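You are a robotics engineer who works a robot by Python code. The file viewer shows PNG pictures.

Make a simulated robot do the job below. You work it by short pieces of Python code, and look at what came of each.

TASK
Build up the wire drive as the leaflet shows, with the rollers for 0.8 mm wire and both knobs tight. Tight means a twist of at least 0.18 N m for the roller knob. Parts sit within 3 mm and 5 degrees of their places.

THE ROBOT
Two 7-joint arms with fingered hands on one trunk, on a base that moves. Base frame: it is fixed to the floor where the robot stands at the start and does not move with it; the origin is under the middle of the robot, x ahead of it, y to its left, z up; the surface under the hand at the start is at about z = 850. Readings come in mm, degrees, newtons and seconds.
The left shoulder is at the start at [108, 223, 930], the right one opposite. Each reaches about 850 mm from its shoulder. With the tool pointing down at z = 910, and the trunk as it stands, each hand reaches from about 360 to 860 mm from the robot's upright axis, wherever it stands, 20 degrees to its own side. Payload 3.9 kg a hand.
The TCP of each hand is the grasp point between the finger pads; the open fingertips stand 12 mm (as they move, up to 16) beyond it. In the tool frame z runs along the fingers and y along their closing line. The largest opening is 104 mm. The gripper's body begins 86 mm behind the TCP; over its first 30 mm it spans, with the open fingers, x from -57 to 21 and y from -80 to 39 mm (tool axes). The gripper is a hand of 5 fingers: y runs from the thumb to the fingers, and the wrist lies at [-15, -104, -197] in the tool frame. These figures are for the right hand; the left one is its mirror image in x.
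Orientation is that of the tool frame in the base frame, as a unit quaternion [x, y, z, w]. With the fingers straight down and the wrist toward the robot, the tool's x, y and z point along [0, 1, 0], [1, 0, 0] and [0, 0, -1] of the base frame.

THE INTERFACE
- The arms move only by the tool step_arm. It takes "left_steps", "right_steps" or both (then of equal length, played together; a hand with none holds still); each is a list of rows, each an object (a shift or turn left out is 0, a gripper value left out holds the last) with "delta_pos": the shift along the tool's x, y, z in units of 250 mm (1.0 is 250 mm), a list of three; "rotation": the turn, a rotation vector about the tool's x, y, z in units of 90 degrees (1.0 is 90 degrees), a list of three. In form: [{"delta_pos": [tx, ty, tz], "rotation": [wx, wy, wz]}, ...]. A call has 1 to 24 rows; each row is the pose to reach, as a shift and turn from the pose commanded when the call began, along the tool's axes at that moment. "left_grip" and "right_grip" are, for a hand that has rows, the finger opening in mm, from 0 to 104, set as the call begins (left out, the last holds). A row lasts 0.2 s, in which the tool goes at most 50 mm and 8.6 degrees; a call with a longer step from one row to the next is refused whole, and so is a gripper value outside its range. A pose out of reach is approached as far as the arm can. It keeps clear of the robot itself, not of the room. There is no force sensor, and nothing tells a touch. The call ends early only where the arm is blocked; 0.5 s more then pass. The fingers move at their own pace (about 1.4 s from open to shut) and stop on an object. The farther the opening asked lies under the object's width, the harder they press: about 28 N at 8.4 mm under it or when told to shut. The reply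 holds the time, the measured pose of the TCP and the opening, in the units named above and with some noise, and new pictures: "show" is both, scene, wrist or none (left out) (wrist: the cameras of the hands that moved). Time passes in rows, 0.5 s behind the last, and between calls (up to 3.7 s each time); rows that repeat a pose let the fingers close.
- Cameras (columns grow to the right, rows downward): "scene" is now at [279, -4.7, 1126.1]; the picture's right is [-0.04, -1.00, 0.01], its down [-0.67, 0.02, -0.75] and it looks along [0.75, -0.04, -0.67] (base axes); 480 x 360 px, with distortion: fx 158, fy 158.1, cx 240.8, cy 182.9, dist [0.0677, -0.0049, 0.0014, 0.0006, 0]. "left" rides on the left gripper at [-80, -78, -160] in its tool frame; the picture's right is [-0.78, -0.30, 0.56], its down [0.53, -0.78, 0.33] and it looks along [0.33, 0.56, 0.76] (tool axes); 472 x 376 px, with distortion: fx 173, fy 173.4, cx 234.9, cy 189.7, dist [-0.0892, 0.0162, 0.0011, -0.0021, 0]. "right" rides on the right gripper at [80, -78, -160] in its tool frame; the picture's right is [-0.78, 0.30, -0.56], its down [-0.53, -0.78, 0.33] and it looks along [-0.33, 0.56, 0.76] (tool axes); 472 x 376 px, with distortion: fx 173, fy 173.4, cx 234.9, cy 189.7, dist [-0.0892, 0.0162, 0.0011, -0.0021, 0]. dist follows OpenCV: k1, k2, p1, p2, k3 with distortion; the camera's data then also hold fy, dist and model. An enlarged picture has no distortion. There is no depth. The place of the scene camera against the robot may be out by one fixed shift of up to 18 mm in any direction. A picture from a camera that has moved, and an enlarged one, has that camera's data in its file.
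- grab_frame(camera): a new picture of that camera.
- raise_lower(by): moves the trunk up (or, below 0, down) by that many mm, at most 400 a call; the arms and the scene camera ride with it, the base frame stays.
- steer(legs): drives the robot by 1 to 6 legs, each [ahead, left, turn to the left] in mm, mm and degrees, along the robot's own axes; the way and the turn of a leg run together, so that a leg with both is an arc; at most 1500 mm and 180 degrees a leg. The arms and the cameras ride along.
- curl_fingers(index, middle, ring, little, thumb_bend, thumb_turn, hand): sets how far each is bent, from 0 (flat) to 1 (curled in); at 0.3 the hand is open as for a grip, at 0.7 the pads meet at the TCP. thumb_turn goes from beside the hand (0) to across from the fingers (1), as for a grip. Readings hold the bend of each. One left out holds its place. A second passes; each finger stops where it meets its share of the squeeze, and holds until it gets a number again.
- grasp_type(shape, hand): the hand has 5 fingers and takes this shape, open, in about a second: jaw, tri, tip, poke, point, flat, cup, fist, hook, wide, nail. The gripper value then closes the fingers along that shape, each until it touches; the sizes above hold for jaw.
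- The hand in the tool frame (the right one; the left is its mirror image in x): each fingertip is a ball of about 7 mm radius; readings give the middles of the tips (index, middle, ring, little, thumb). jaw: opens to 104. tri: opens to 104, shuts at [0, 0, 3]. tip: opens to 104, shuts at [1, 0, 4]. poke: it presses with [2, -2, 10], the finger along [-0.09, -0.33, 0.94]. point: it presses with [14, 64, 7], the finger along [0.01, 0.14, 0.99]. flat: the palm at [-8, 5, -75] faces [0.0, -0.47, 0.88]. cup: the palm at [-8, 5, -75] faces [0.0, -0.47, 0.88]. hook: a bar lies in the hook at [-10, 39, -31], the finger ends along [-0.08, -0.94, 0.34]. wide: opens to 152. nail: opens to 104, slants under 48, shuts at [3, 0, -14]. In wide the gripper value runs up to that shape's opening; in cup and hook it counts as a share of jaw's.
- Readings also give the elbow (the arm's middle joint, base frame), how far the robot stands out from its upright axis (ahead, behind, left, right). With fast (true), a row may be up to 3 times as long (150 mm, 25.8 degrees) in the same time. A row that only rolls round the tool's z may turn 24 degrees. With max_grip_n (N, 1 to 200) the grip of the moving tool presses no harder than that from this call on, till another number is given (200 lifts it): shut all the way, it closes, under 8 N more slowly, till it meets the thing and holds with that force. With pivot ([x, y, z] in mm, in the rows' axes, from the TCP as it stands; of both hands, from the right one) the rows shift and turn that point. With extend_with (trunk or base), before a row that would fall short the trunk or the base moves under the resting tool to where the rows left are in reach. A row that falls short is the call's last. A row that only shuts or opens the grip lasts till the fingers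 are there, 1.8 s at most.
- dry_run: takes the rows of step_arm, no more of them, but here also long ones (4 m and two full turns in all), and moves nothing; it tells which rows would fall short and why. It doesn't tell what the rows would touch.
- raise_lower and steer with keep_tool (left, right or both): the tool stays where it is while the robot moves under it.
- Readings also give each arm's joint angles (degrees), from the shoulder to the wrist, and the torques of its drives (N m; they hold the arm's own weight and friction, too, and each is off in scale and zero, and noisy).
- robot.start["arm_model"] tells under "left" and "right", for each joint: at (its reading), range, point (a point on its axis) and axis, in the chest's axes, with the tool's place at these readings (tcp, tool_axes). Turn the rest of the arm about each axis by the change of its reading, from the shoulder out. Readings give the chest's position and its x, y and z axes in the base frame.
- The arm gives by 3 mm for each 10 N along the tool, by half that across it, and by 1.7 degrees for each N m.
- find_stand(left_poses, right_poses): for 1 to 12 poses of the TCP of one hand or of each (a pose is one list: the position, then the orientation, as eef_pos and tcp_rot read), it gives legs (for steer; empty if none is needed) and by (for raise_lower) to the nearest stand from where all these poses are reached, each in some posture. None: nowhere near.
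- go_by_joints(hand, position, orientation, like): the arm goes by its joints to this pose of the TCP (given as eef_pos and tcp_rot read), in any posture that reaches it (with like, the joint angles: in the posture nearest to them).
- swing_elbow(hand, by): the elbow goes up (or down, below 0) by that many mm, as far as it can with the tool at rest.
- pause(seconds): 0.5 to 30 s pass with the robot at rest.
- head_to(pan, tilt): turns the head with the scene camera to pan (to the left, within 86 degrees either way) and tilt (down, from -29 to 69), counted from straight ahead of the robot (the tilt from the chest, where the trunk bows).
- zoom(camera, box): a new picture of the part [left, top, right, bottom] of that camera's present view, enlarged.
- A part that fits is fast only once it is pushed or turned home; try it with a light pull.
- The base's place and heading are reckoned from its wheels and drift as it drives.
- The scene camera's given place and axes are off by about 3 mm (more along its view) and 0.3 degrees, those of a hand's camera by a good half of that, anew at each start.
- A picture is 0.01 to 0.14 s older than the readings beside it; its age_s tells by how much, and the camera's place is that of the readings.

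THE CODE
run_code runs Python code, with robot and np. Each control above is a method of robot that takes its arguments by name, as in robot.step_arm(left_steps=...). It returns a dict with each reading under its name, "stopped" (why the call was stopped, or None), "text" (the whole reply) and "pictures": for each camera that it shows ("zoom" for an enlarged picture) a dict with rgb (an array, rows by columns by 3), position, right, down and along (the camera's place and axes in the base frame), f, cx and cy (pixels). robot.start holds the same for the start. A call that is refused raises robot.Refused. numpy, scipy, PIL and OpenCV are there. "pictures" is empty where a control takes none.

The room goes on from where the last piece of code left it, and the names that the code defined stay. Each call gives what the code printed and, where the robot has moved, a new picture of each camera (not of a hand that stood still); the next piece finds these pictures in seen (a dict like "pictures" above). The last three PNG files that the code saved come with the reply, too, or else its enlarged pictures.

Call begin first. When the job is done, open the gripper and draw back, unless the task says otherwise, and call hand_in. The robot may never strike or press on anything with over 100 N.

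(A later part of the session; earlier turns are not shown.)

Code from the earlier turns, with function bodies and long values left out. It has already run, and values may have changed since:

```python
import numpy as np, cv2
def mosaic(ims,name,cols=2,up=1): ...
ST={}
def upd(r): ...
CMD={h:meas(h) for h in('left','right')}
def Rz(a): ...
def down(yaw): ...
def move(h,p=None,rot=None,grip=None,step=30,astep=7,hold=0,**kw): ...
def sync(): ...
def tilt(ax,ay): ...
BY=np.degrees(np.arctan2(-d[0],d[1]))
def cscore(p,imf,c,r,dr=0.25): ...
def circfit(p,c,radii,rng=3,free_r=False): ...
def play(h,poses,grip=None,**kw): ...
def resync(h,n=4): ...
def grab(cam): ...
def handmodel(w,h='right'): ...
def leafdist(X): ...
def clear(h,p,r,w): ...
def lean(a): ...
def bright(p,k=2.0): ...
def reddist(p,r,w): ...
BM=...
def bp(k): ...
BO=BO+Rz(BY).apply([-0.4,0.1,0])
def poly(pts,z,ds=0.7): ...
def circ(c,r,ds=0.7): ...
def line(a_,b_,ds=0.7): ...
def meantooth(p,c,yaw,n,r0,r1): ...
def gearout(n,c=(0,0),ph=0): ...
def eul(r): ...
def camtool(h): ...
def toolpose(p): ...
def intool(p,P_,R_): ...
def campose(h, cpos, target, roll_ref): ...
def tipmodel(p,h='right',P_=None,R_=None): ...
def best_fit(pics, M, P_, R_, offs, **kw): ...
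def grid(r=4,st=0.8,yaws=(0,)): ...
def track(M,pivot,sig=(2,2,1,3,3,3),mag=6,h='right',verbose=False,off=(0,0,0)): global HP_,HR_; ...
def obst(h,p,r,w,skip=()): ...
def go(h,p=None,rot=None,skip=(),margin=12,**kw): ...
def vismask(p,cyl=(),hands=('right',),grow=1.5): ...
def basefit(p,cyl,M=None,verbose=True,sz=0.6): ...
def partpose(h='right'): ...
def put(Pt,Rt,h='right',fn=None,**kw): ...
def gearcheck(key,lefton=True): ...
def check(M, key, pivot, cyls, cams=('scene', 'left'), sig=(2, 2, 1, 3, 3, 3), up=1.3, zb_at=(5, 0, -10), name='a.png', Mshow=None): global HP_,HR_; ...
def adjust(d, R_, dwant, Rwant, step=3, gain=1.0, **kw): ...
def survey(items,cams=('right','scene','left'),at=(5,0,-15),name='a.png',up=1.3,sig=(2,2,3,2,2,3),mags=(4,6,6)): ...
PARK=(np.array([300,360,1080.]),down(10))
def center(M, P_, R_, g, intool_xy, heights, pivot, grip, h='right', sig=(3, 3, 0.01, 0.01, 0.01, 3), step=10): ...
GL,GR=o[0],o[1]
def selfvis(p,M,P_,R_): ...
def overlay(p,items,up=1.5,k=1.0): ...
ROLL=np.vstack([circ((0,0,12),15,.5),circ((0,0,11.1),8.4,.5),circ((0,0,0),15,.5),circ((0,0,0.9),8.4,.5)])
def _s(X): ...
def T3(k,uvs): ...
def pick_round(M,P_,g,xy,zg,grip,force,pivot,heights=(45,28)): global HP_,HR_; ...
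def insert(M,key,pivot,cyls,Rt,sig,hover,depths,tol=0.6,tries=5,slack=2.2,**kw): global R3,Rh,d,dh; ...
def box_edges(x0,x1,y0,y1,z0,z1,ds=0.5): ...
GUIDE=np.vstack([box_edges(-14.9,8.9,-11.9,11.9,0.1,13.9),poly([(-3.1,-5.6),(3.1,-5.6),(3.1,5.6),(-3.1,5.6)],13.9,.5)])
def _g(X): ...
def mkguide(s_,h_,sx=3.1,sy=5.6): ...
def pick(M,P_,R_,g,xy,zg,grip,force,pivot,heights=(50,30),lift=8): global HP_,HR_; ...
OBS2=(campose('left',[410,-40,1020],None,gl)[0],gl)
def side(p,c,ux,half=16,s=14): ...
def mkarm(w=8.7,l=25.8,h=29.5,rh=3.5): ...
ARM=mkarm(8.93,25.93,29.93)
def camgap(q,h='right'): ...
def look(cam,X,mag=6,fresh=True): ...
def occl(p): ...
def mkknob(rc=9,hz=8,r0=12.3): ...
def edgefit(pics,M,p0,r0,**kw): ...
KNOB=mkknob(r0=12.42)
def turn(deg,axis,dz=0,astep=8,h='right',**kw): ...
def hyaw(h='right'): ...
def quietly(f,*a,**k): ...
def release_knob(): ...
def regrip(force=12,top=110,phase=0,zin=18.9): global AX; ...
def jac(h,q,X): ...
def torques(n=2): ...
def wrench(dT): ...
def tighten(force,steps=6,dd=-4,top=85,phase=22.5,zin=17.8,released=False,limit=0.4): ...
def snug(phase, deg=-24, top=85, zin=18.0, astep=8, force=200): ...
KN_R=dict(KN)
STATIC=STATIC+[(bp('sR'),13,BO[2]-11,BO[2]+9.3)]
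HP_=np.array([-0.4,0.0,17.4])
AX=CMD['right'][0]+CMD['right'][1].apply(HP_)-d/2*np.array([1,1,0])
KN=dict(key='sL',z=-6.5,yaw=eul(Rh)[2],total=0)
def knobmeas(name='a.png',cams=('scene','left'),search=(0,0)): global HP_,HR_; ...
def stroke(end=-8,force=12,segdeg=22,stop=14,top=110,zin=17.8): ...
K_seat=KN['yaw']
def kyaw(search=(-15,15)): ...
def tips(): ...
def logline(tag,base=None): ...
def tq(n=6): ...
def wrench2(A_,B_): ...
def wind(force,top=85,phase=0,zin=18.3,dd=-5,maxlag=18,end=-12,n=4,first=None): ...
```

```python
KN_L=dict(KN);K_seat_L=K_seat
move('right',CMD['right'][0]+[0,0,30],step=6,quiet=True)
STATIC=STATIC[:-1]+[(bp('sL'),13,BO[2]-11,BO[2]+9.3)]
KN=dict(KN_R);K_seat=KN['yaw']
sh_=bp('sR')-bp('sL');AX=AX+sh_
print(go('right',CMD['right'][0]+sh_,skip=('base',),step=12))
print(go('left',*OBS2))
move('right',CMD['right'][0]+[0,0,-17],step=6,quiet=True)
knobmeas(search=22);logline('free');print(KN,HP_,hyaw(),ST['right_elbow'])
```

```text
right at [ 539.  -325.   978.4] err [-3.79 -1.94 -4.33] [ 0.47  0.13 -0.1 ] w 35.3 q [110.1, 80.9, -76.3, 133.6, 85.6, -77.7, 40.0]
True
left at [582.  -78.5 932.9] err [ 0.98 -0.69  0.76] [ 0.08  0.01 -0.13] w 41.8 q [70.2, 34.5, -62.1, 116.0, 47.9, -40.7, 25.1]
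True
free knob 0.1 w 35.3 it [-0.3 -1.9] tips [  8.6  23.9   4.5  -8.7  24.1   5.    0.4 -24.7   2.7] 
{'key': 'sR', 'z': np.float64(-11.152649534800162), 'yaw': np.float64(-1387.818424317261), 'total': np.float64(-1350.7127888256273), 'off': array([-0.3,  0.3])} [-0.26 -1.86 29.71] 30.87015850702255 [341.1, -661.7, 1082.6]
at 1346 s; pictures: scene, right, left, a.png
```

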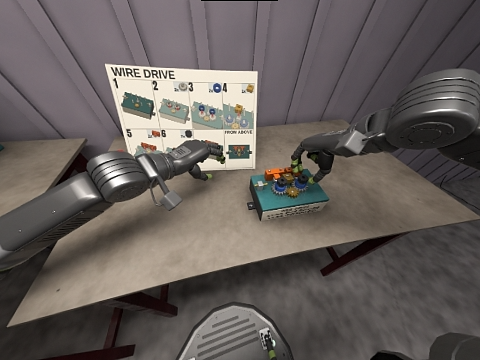

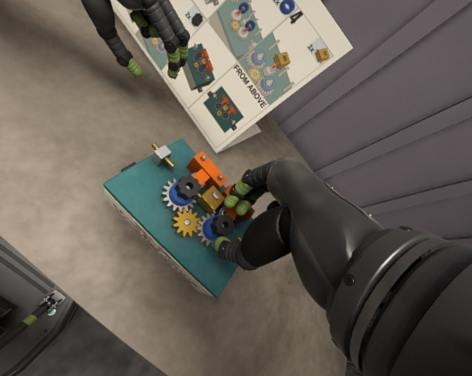

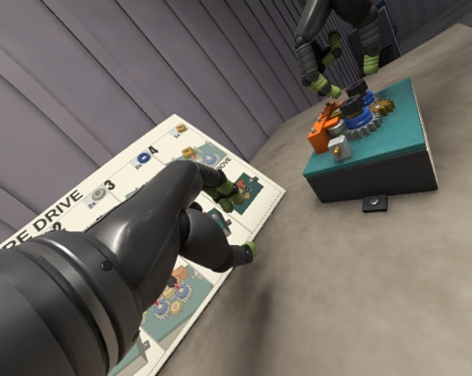

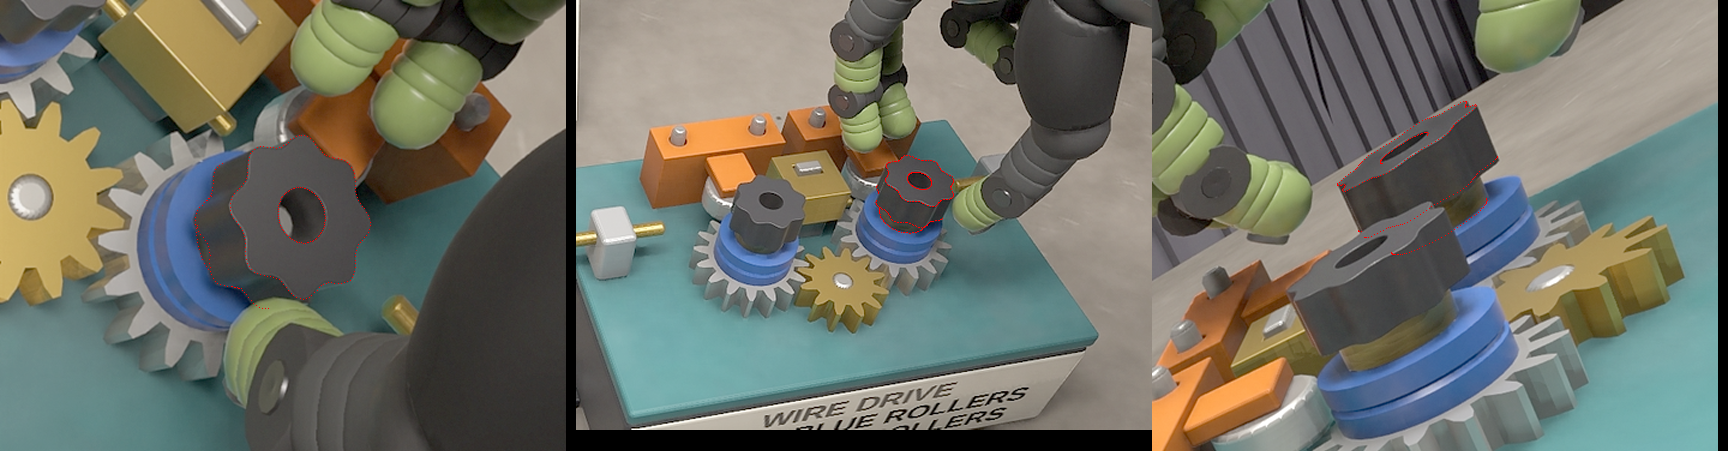

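```python
KN['z']=-10.8
wind(20,phase=0,maxlag=21,zin=17.6,n=0,first=-15,dd=-5)
```

```text
grip 52 knob 1.1 w 18.0 it [-0.5 -0.4] tips [  8.9  15.3   4.2  -9.3  14.9   4.3   0.  -16.8   3.1] 
wait knob 1.1 w 18.3 it [-0.5 -0.5] tips [  8.9  15.3   4.2  -7.9  15.4   4.2   0.  -16.8   3.1] 
hand -15 knob -0.3 w 17.7 it [-1.8 -0.7] tips [  9.2  14.2   2.8  -8.7  14.7   4.1  -3.5 -17.1   2.6] 
     T [6.52, -0.28, 6.91, -3.13, -1.19, 0.42, -0.16]
hand -20 knob -1.8 w 16.8 it [-1.4 -0.9] tips [  9.9  14.1   3.2  -8.6  15.8   4.2  -3.5 -17.1   2.6] 
     T [6.38, 0.35, 6.6, -2.92, -1.33, -0.19, 0.01]
hand -25 knob -7.6 w 16.4 it [-0.9 -1.2] tips [  9.9  14.1   3.2  -8.1  15.1   3.8  -3.2 -16.9   1.7] 
     T [6.33, -0.05, 6.63, -2.56, -1.19, 0.49, 0.15]
hand -30 knob -8.1 w 16.3 it [-1.2 -0.7] tips [ 10.   13.4   4.   -7.7  16.    3.8  -3.2 -16.9   1.7] 
     T [6.07, -0.58, 5.35, -1.73, -0.92, -0.05, 0.17]
hand -35 knob -7.8 w 16.2 it [ 2.1 -0.6] tips [  9.   15.8   4.2  -9.7  12.4   3.   -1.6 -17.2   2.4] 
     T [5.56, -1.69, 5.56, -0.71, -0.22, 0.88, 0.43]
open knob -6.9 w 34.9 it [-0.  -1.2] tips [  8.5  23.7   3.9  -8.7  24.    3.4  -0.3 -24.6   3.5] 
T7 held [0.43] open [ 5.78 -0.9   5.39 -1.38 -0.55  0.24 -0.11] 
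 (array([-0.22, -0.78,  0.17,  0.67,  0.33,  0.64,  0.54]), array([-0.8 ,  4.26, -0.34,  0.02, -0.03, -0.47]), np.float64(0.062), array([ 0.8, -1. , -0.5, -1.1,  0.2, -0.3, -0.1])) z -11.18
at 1360 s; pictures: scene, right, a.png
```

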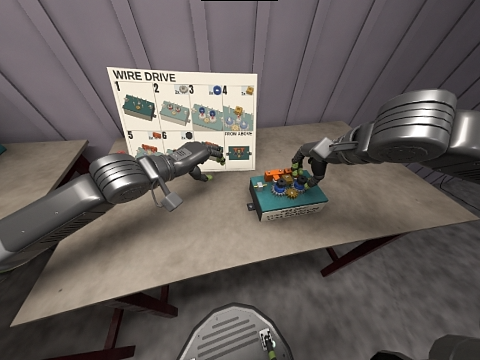

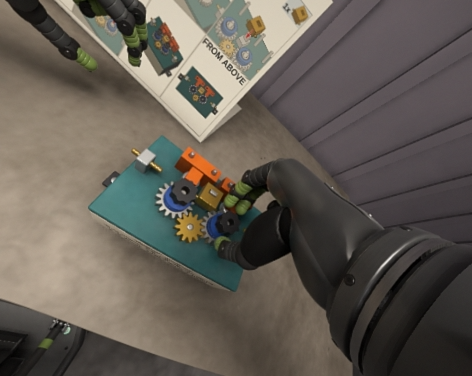

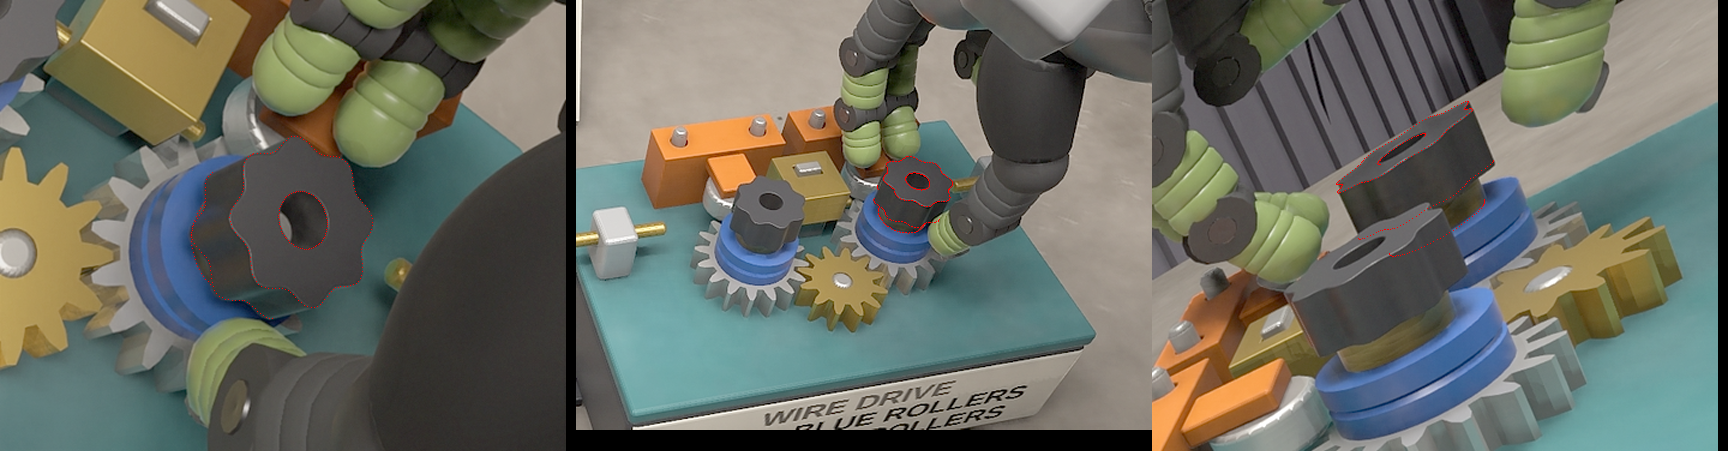

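```python
move('right',CMD['right'][0]+[0,0,25],step=6,quiet=True)
print(go('right',bp((25,-55,75)),down(45),skip=('base',),step=15))
za=look('right',bp((10,0,-20)),3);zs=look('scene',bp((5,0,-20)),5)
lf=robot.zoom(camera='scene',box=[100,60,265,180])['pictures']['zoom']
lf2=robot.zoom(camera='scene',box=[185,122,265,182])['pictures']['zoom']
mosaic([cv2.resize(za['rgb'],None,fx=1.7,fy=1.7,interpolation=cv2.INTER_CUBIC),cv2.resize(zs['rgb'],None,fx=1.7,fy=1.7,interpolation=cv2.INTER_CUBIC)],'a.png',2)
mosaic([cv2.resize(lf['rgb'],None,fx=1.7,fy=1.7,interpolation=cv2.INTER_CUBIC),cv2.resize(lf2['rgb'],None,fx=1.7,fy=1.7,interpolation=cv2.INTER_CUBIC)],'b.png',2)
print(BM)
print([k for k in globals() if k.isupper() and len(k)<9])
```

```text
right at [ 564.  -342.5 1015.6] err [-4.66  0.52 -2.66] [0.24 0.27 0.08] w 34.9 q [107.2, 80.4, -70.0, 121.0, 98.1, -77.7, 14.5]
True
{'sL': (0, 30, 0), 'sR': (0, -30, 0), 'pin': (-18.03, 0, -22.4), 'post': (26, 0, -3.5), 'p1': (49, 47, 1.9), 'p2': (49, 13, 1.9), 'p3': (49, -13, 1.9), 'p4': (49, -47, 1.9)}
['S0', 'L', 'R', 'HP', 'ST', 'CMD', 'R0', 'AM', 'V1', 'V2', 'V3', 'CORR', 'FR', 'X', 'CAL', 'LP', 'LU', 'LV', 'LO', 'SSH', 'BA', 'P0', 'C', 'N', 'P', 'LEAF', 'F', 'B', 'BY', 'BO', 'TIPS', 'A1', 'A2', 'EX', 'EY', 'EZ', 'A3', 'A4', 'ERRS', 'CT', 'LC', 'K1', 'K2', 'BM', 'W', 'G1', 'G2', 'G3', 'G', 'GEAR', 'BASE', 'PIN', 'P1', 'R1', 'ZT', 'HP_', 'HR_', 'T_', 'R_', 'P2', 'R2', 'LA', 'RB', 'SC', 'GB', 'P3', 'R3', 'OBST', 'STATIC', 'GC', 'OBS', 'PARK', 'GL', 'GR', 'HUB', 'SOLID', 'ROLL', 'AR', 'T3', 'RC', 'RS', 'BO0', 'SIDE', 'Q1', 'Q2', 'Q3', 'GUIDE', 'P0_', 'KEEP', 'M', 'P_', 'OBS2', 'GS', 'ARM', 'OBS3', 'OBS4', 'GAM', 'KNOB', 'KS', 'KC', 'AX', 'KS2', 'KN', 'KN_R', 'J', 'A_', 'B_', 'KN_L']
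at 1363 s; pictures: scene, right, a.png, b.png
```

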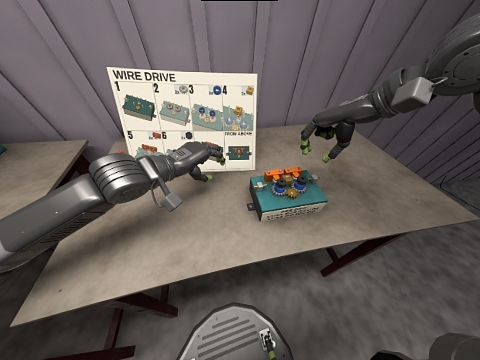

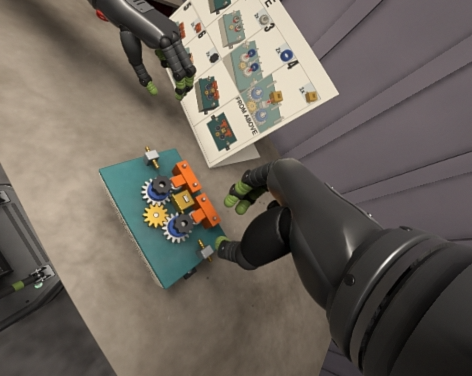

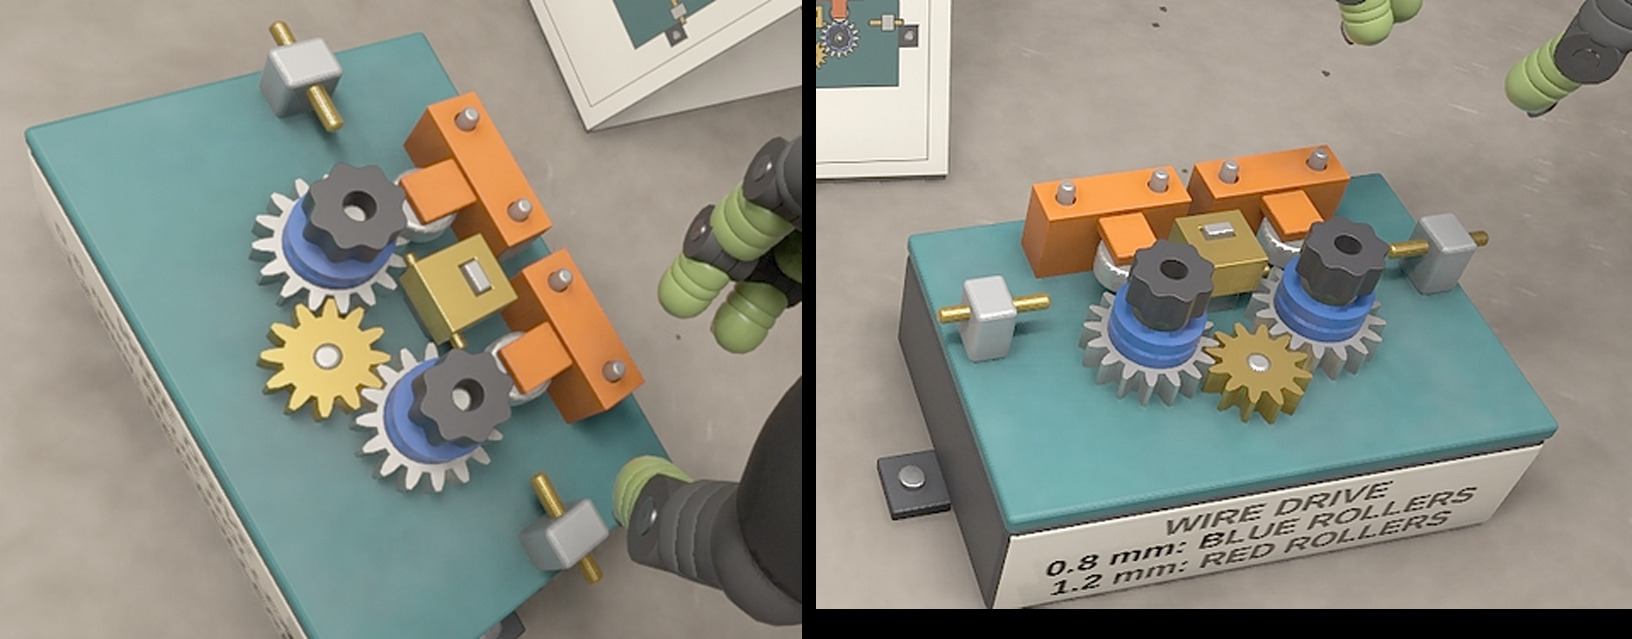

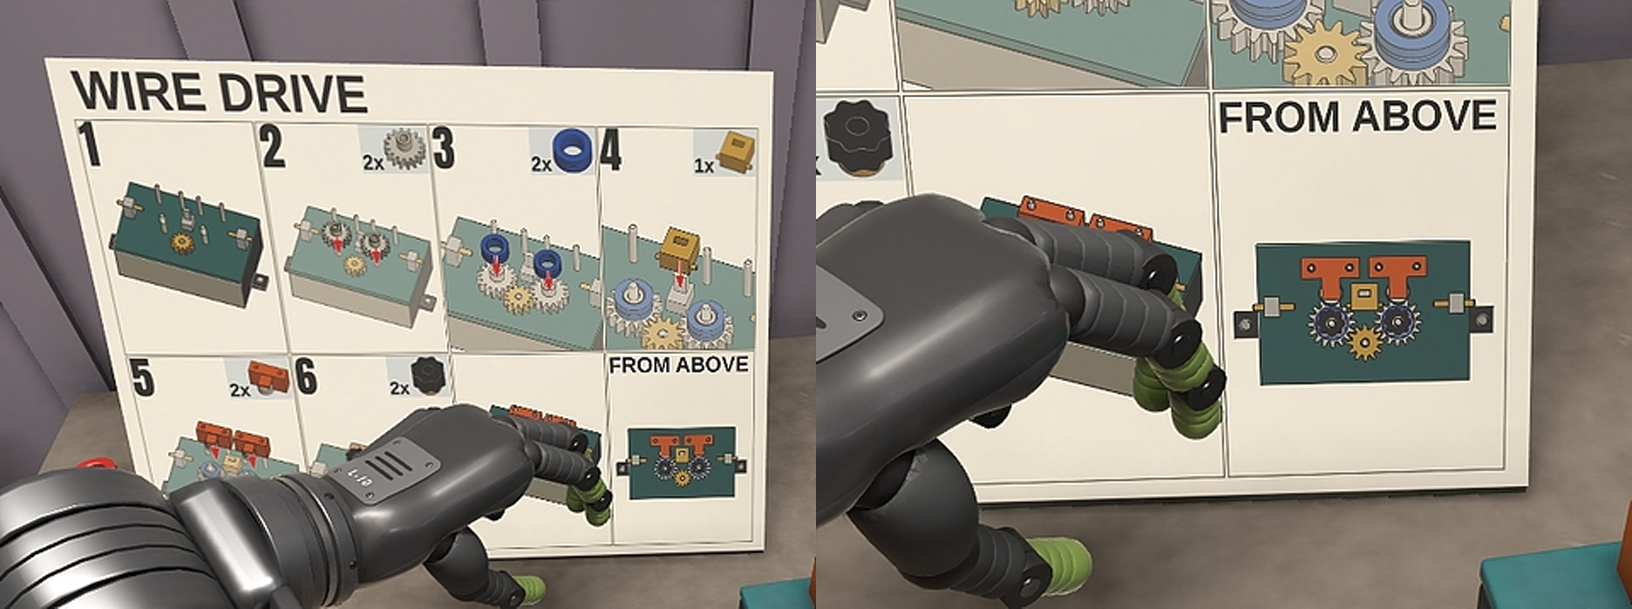

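```python
for n in ('GEAR','ROLL','GUIDE','ARM','KNOB'):
    M=globals()[n];print(n,M[:,:3].min(0),M[:,:3].max(0))
for n in ('GL','GR','GS','KEEP','Q1','Q2','Q3','RS','RC','AR'):
    v=globals()[n];print(n,str(v)[:300])
```

```text
GEAR [-22.42 -22.42  10.  ] [22.42 22.42 22.  ]
ROLL [-15. -15.   0.] [15. 15. 12.]
GUIDE [-14.9 -11.9   0.1] [ 8.9 11.9 13.9]
ARM [ -8.93 -25.93   0.05] [ 8.93 25.93 29.93]
KNOB [-13.34 -13.34   0.05] [13.34 13.34 19.9 ]
GL (array([[17.16, -2.08, 10.  ,  0.99,  0.13,  0.  ],
       [17.97, -1.97, 10.  ,  0.99,  0.13,  0.  ],
       [18.78, -1.86, 10.  ,  0.99,  0.13,  0.  ],
       ...,
       [ 4.89, -1.05, 22.  ,  0.21,  0.98,  0.  ],
       [ 4.95, -0.7 , 22.  ,  0.14,  0.99,  0.  ],
       [ 4.99, -0.35, 22.  ,  0.
GR (array([[17.16, -2.08, 10.  ,  0.99,  0.13,  0.  ],
       [17.97, -1.97, 10.  ,  0.99,  0.13,  0.  ],
       [18.78, -1.86, 10.  ,  0.99,  0.13,  0.  ],
       ...,
       [ 4.89, -1.05, 22.  ,  0.21,  0.98,  0.  ],
       [ 4.95, -0.7 , 22.  ,  0.14,  0.99,  0.  ],
       [ 4.99, -0.35, 22.  ,  0.
GS (2, 2, 1, 3, 3, 3)
KEEP [array([[-14.65, -11.9 ,  13.9 ,   1.  ,   0.  ,   0.  ],
       [-14.14, -11.9 ,  13.9 ,   1.  ,   0.  ,   0.  ],
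       [-13.63, -11.9 ,  13.9 ,   1.  ,   0.  ,   0.  ],
       ...,
       [ -3.1 ,  -4.33,  13.9 ,   0.  ,  -1.  ,   0.  ],
       [ -3.1 ,  -4.84,  13.9 ,   0.  ,  -1.  ,   0.  ],
  
Q1 {'position': array([ 458.8 ,  -53.06, 1085.9 ]), 'right': array([0.82, 0.16, 0.56]), 'down': array([ 0.39, -0.86, -0.33]), 'along': array([ 0.42,  0.49, -0.76]), 'f': 1008.7, 'cx': 490.3, 'cy': 18.6, 'age_s': 0.017, 'rgb': array([[[162, 148, 131],
        [163, 148, 131],
        [164, 149, 132],
  
Q2 {'position': array([ 446.77,   38.77, 1085.3 ]), 'right': array([ 0.55, -0.63,  0.55]), 'down': array([-0.55, -0.77, -0.33]), 'along': array([ 0.63, -0.12, -0.76]), 'f': 999.6, 'cx': 543.2, 'cy': -25.5, 'age_s': 0.042, 'rgb': array([[[136, 123, 107],
        [138, 124, 109],
        [139, 124, 108],
Q3 {'position': array([ 237.74, -145.93, 1256.09]), 'right': array([ 0.01, -1.  ,  0.04]), 'down': array([-0.74, -0.04, -0.67]), 'along': array([ 0.67, -0.02, -0.74]), 'f': 949.0, 'cx': 582.9, 'cy': 97.8, 'age_s': 0.035, 'rgb': array([[[238, 228, 210],
        [236, 226, 209],
        [235, 225, 207],

RS (2, 2, 1, 3, 3, 0.01)
RC [(0, 0, 15, 0, 12)]
AR {'arm2': [{'position': array([ 355.51, -165.97, 1085.3 ]), 'right': array([0.8 , 0.23, 0.56]), 'down': array([ 0.47, -0.82, -0.33]), 'along': array([ 0.38,  0.53, -0.76]), 'f': 849.2, 'cx': 372.2, 'cy': 243.2, 'age_s': 0.031, 'rgb': array([[[151, 136, 119],
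        [152, 138, 121],
        [153, 138
at 1363 s; pictures: none, as the robot has not moved
```

```python
STATIC=STATIC+[(bp('sR'),13,BO[2]-11,BO[2]+9.3)]
items=[(GUIDE,bp((26,0,-20)),Rz(BY)),(ARM,bp((49,30,-33.7)),Rz(BY)),(ARM,bp((49,-30,-33.7)),Rz(BY)),
       (ROLL,bp((0,30,-22.7)),Rz(BY)),(ROLL,bp((0,-30,-22.7)),Rz(BY)),GL,GR,
       (KNOB,bp((0,30,-10.8)),Rz(KN_L['yaw'])),(KNOB,bp((0,-30,-10.8)),Rz(KN['yaw']))]
out,pics=survey(items,mags=(4,6,6),up=1.3)
print('knob yaw change L,R',(eul(out[-2][2])[2]-KN_L['yaw']+180)%360-180,(eul(out[-1][2])[2]-KN['yaw']+180)%360-180)
```

```text
fit n 1006 of 1656 inl 675 med 0.1 dx [-0.16 -0.02  0.31 -0.32 -0.43  0.18]
in base frame [ 25.84   0.02 -19.69] [-0.41 -0.35  0.18]
  fit n 1001 of 1800 inl 753 med 0.1 dx [ 0.08 -0.05  0.11  0.05 -0.77  0.26]
in base frame [ 49.07  29.93 -33.59] [-0.13 -0.76  0.26]
  fit n 1083 of 1800 inl 711 med 0.13 dx [ 0.45 -0.27 -0.05  0.19 -0.62  0.96]
in base frame [ 49.38 -30.37 -33.75] [ 0.04 -0.65  0.96]
  fit n 884 of 1758 inl 684 med 0.07 dx [ 0.06  0.09  0.22  0.09 -0.29  0.02]
in base frame [  0.07  30.08 -22.48] [ 0.02 -0.31  0.02]
  fit n 787 of 1758 inl 567 med 0.07 dx [ 0.11 -0.08  0.09  0.09 -0.34  0.49]
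in base frame [  0.09 -30.1  -22.61] [ 0.01 -0.35  0.49]
  fit n 1051 of 1602 inl 671 med 0.1 dx [ 0.09  0.06  0.18 -0.   -0.31 -2.11]
in base frame [  0.01  30.51 -32.53] [ 0.1  -0.07  1.15]
  fit n 913 of 1602 inl 567 med 0.11 dx [ 0.57 -0.46  0.21  0.21 -0.38 -1.5 ]
in base frame [ -0.04 -30.32 -32.68] [ 0.3   0.04 -4.02]
  fit n 900 of 1386 inl 682 med 0.1 dx [-0.03  0.03 -0.   -0.16 -0.07  0.12]
in base frame [ -0.02  30.04 -10.8 ] [-0.04  0.17 87.34]
  fit n 853 of 1386 inl 588 med 0.12 dx [-0.01 -0.17 -0.22 -0.2   0.01 -0.01]
in base frame [ -0.05 -30.16 -11.02] [-0.14  0.15 31.99]
knob yaw change L,R 0.1241222269688933 -0.012447683153141043
at 1363 s; pictures: a.png
```

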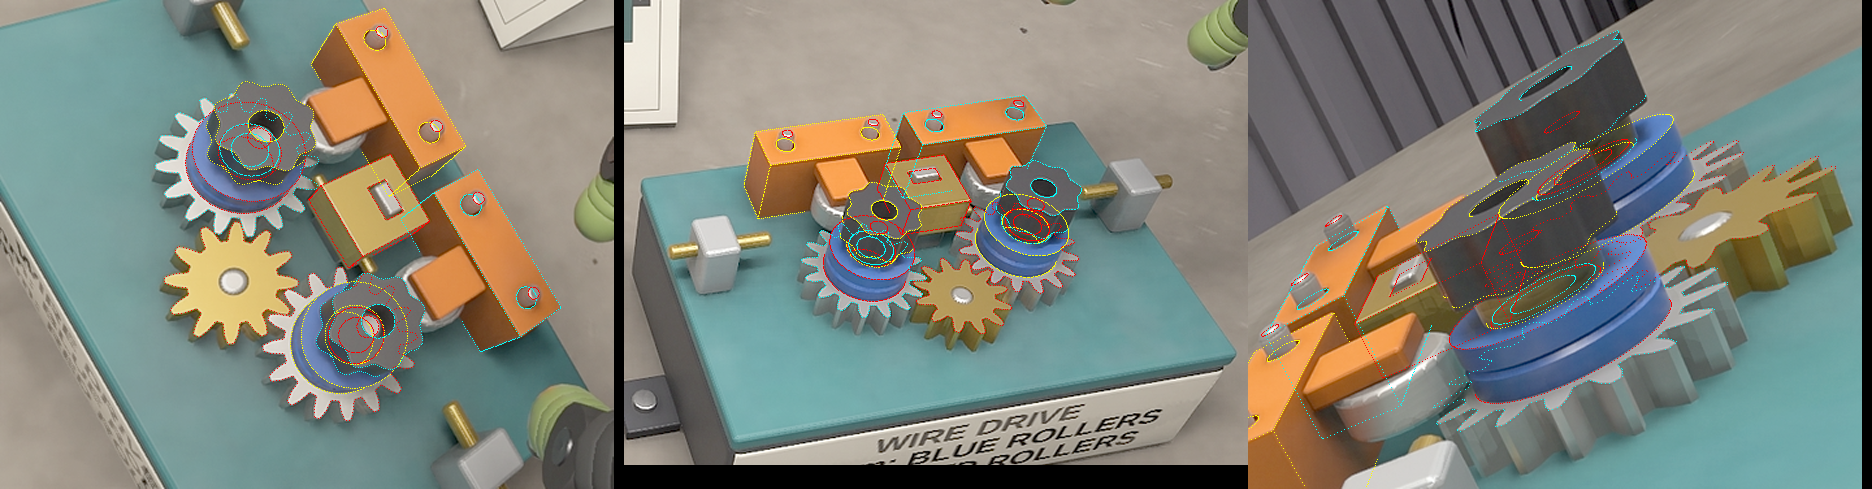

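```python
print(go('left',[500,120,1030],Rz(-35)*tilt(0,-25)*down(0)))
print(go('left',*PARK))
print(go('right',[560,-400,1070],down(50),step=20))
print(go('right',[500,-540,1090],down(50),step=20))
move('left',grip=90,hold=4,quiet=True);move('right',grip=90,hold=4,quiet=True,max_grip_n=200)
upd(robot.pause(seconds=5))
print(ST['left_width'],ST['right_width'],ST['left_eef_pos'],ST['right_eef_pos'])
zs=look('scene',bp((5,0,-20)),6)
Pc,Rc_=basefit(zs,STATIC,verbose=False,sz=0.5);c2=dict(zs);c2['position']=zs['position']+BO-Pc
for M,P_,R_ in out[-2:]:
    P3,R3=edgefit([c2],M,P_,R_,sig=(.5,.5,1,.5,.5,5),verbose=False,ranges=(1.5,1,.6,.4));print((P3-P_).round(2),eul(R3*R_.inv()).round(1))
zr=robot.zoom(camera='scene',box=[70,50,270,230])['pictures']['zoom']
mosaic([cv2.resize(zs['rgb'],None,fx=1.7,fy=1.7,interpolation=cv2.INTER_CUBIC),cv2.resize(zr['rgb'],None,fx=1.7,fy=1.7,interpolation=cv2.INTER_CUBIC)],'a.png',2)
```

```text
left at [ 500.   120.6 1029.8] err [ 0.   0.6 -0.2] [ 0.05 -0.1   0.04] w 41.8 q [80.8, 66.0, -50.0, 119.5, 94.1, -52.3, 1.7]
True
left at [ 300.6  359.2 1082.4] err [ 0.6 -0.8  2.4] [-0.    0.   -0.02] w 41.8 q [93.8, 95.7, -42.7, 112.5, 99.2, -93.1, 14.2]
True
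right at [ 556.5 -398.7 1066.9] err [-3.5  1.3 -3.1] [ 0.32 -0.12 -0.13] w 34.9 q [111.3, 84.2, -64.9, 112.4, 108.0, -86.8, 0.1]
True
right at [ 497.1 -540.1 1086.3] err [-2.9 -0.1 -3.7] [ 0.39 -0.26  0.01] w 34.9 q [118.1, 100.2, -62.7, 103.9, 116.1, -101.4, -18.8]
True
92.8 89.6 [301.2, 358.8, 1082.3] [495.8, -541.0, 1086.0]
[-0.12  0.09  0.06] [ 0.2  0.  -0.1]
[-0.08  0.07  0.05] [ 0.1 -0.   0.2]
at 1382 s; pictures: scene, right, left, a.png
```

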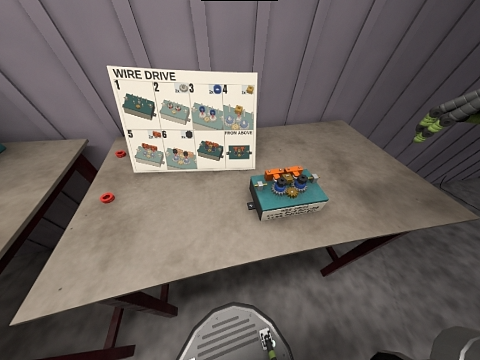

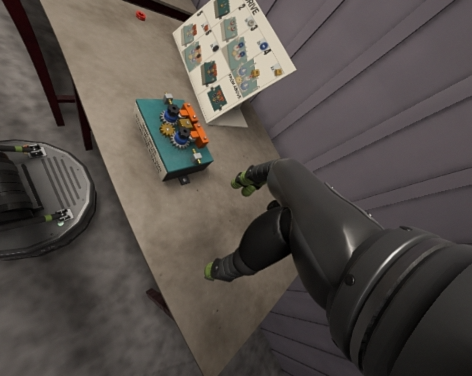

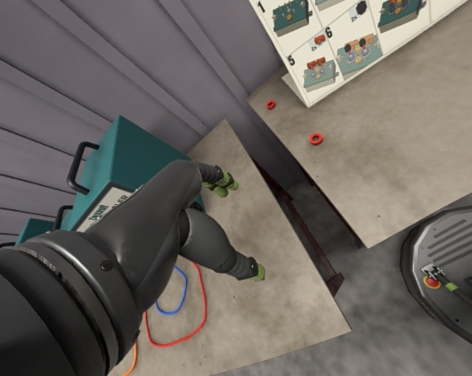

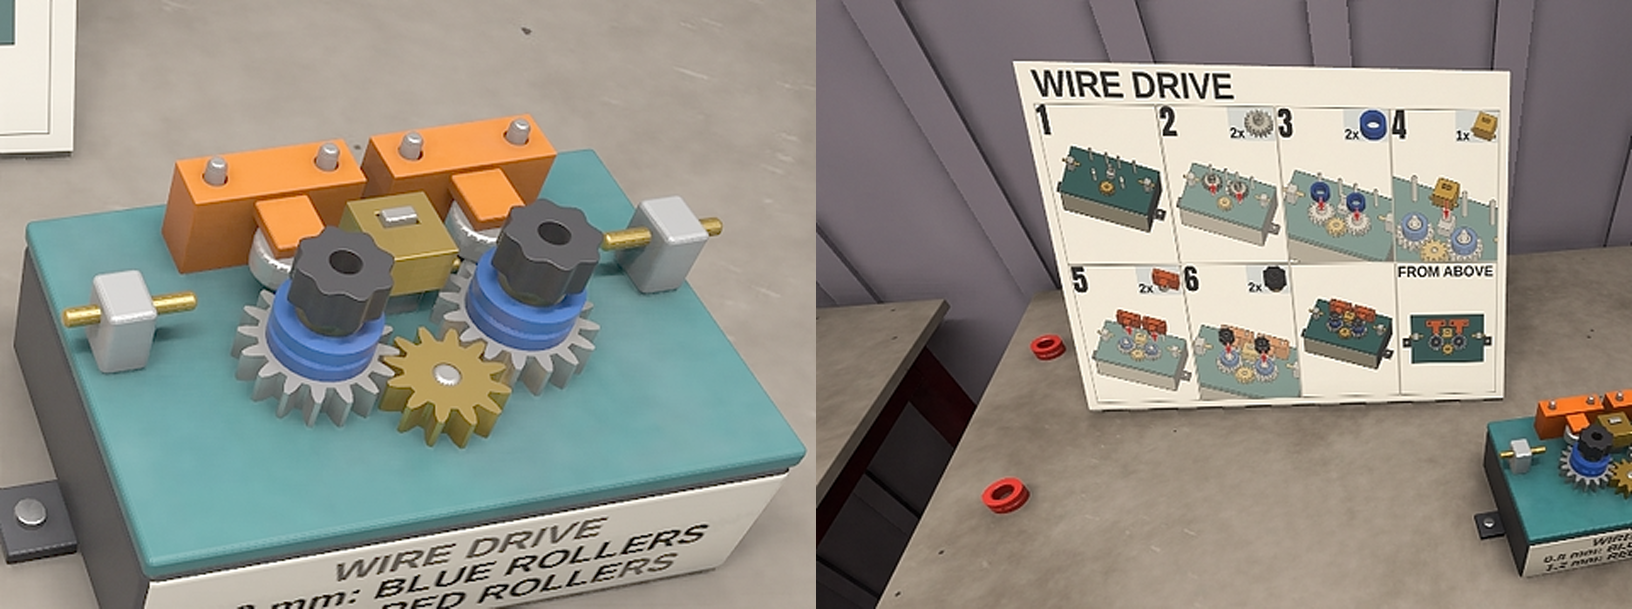

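Request:
hand_in()

```text
Handed in.
```

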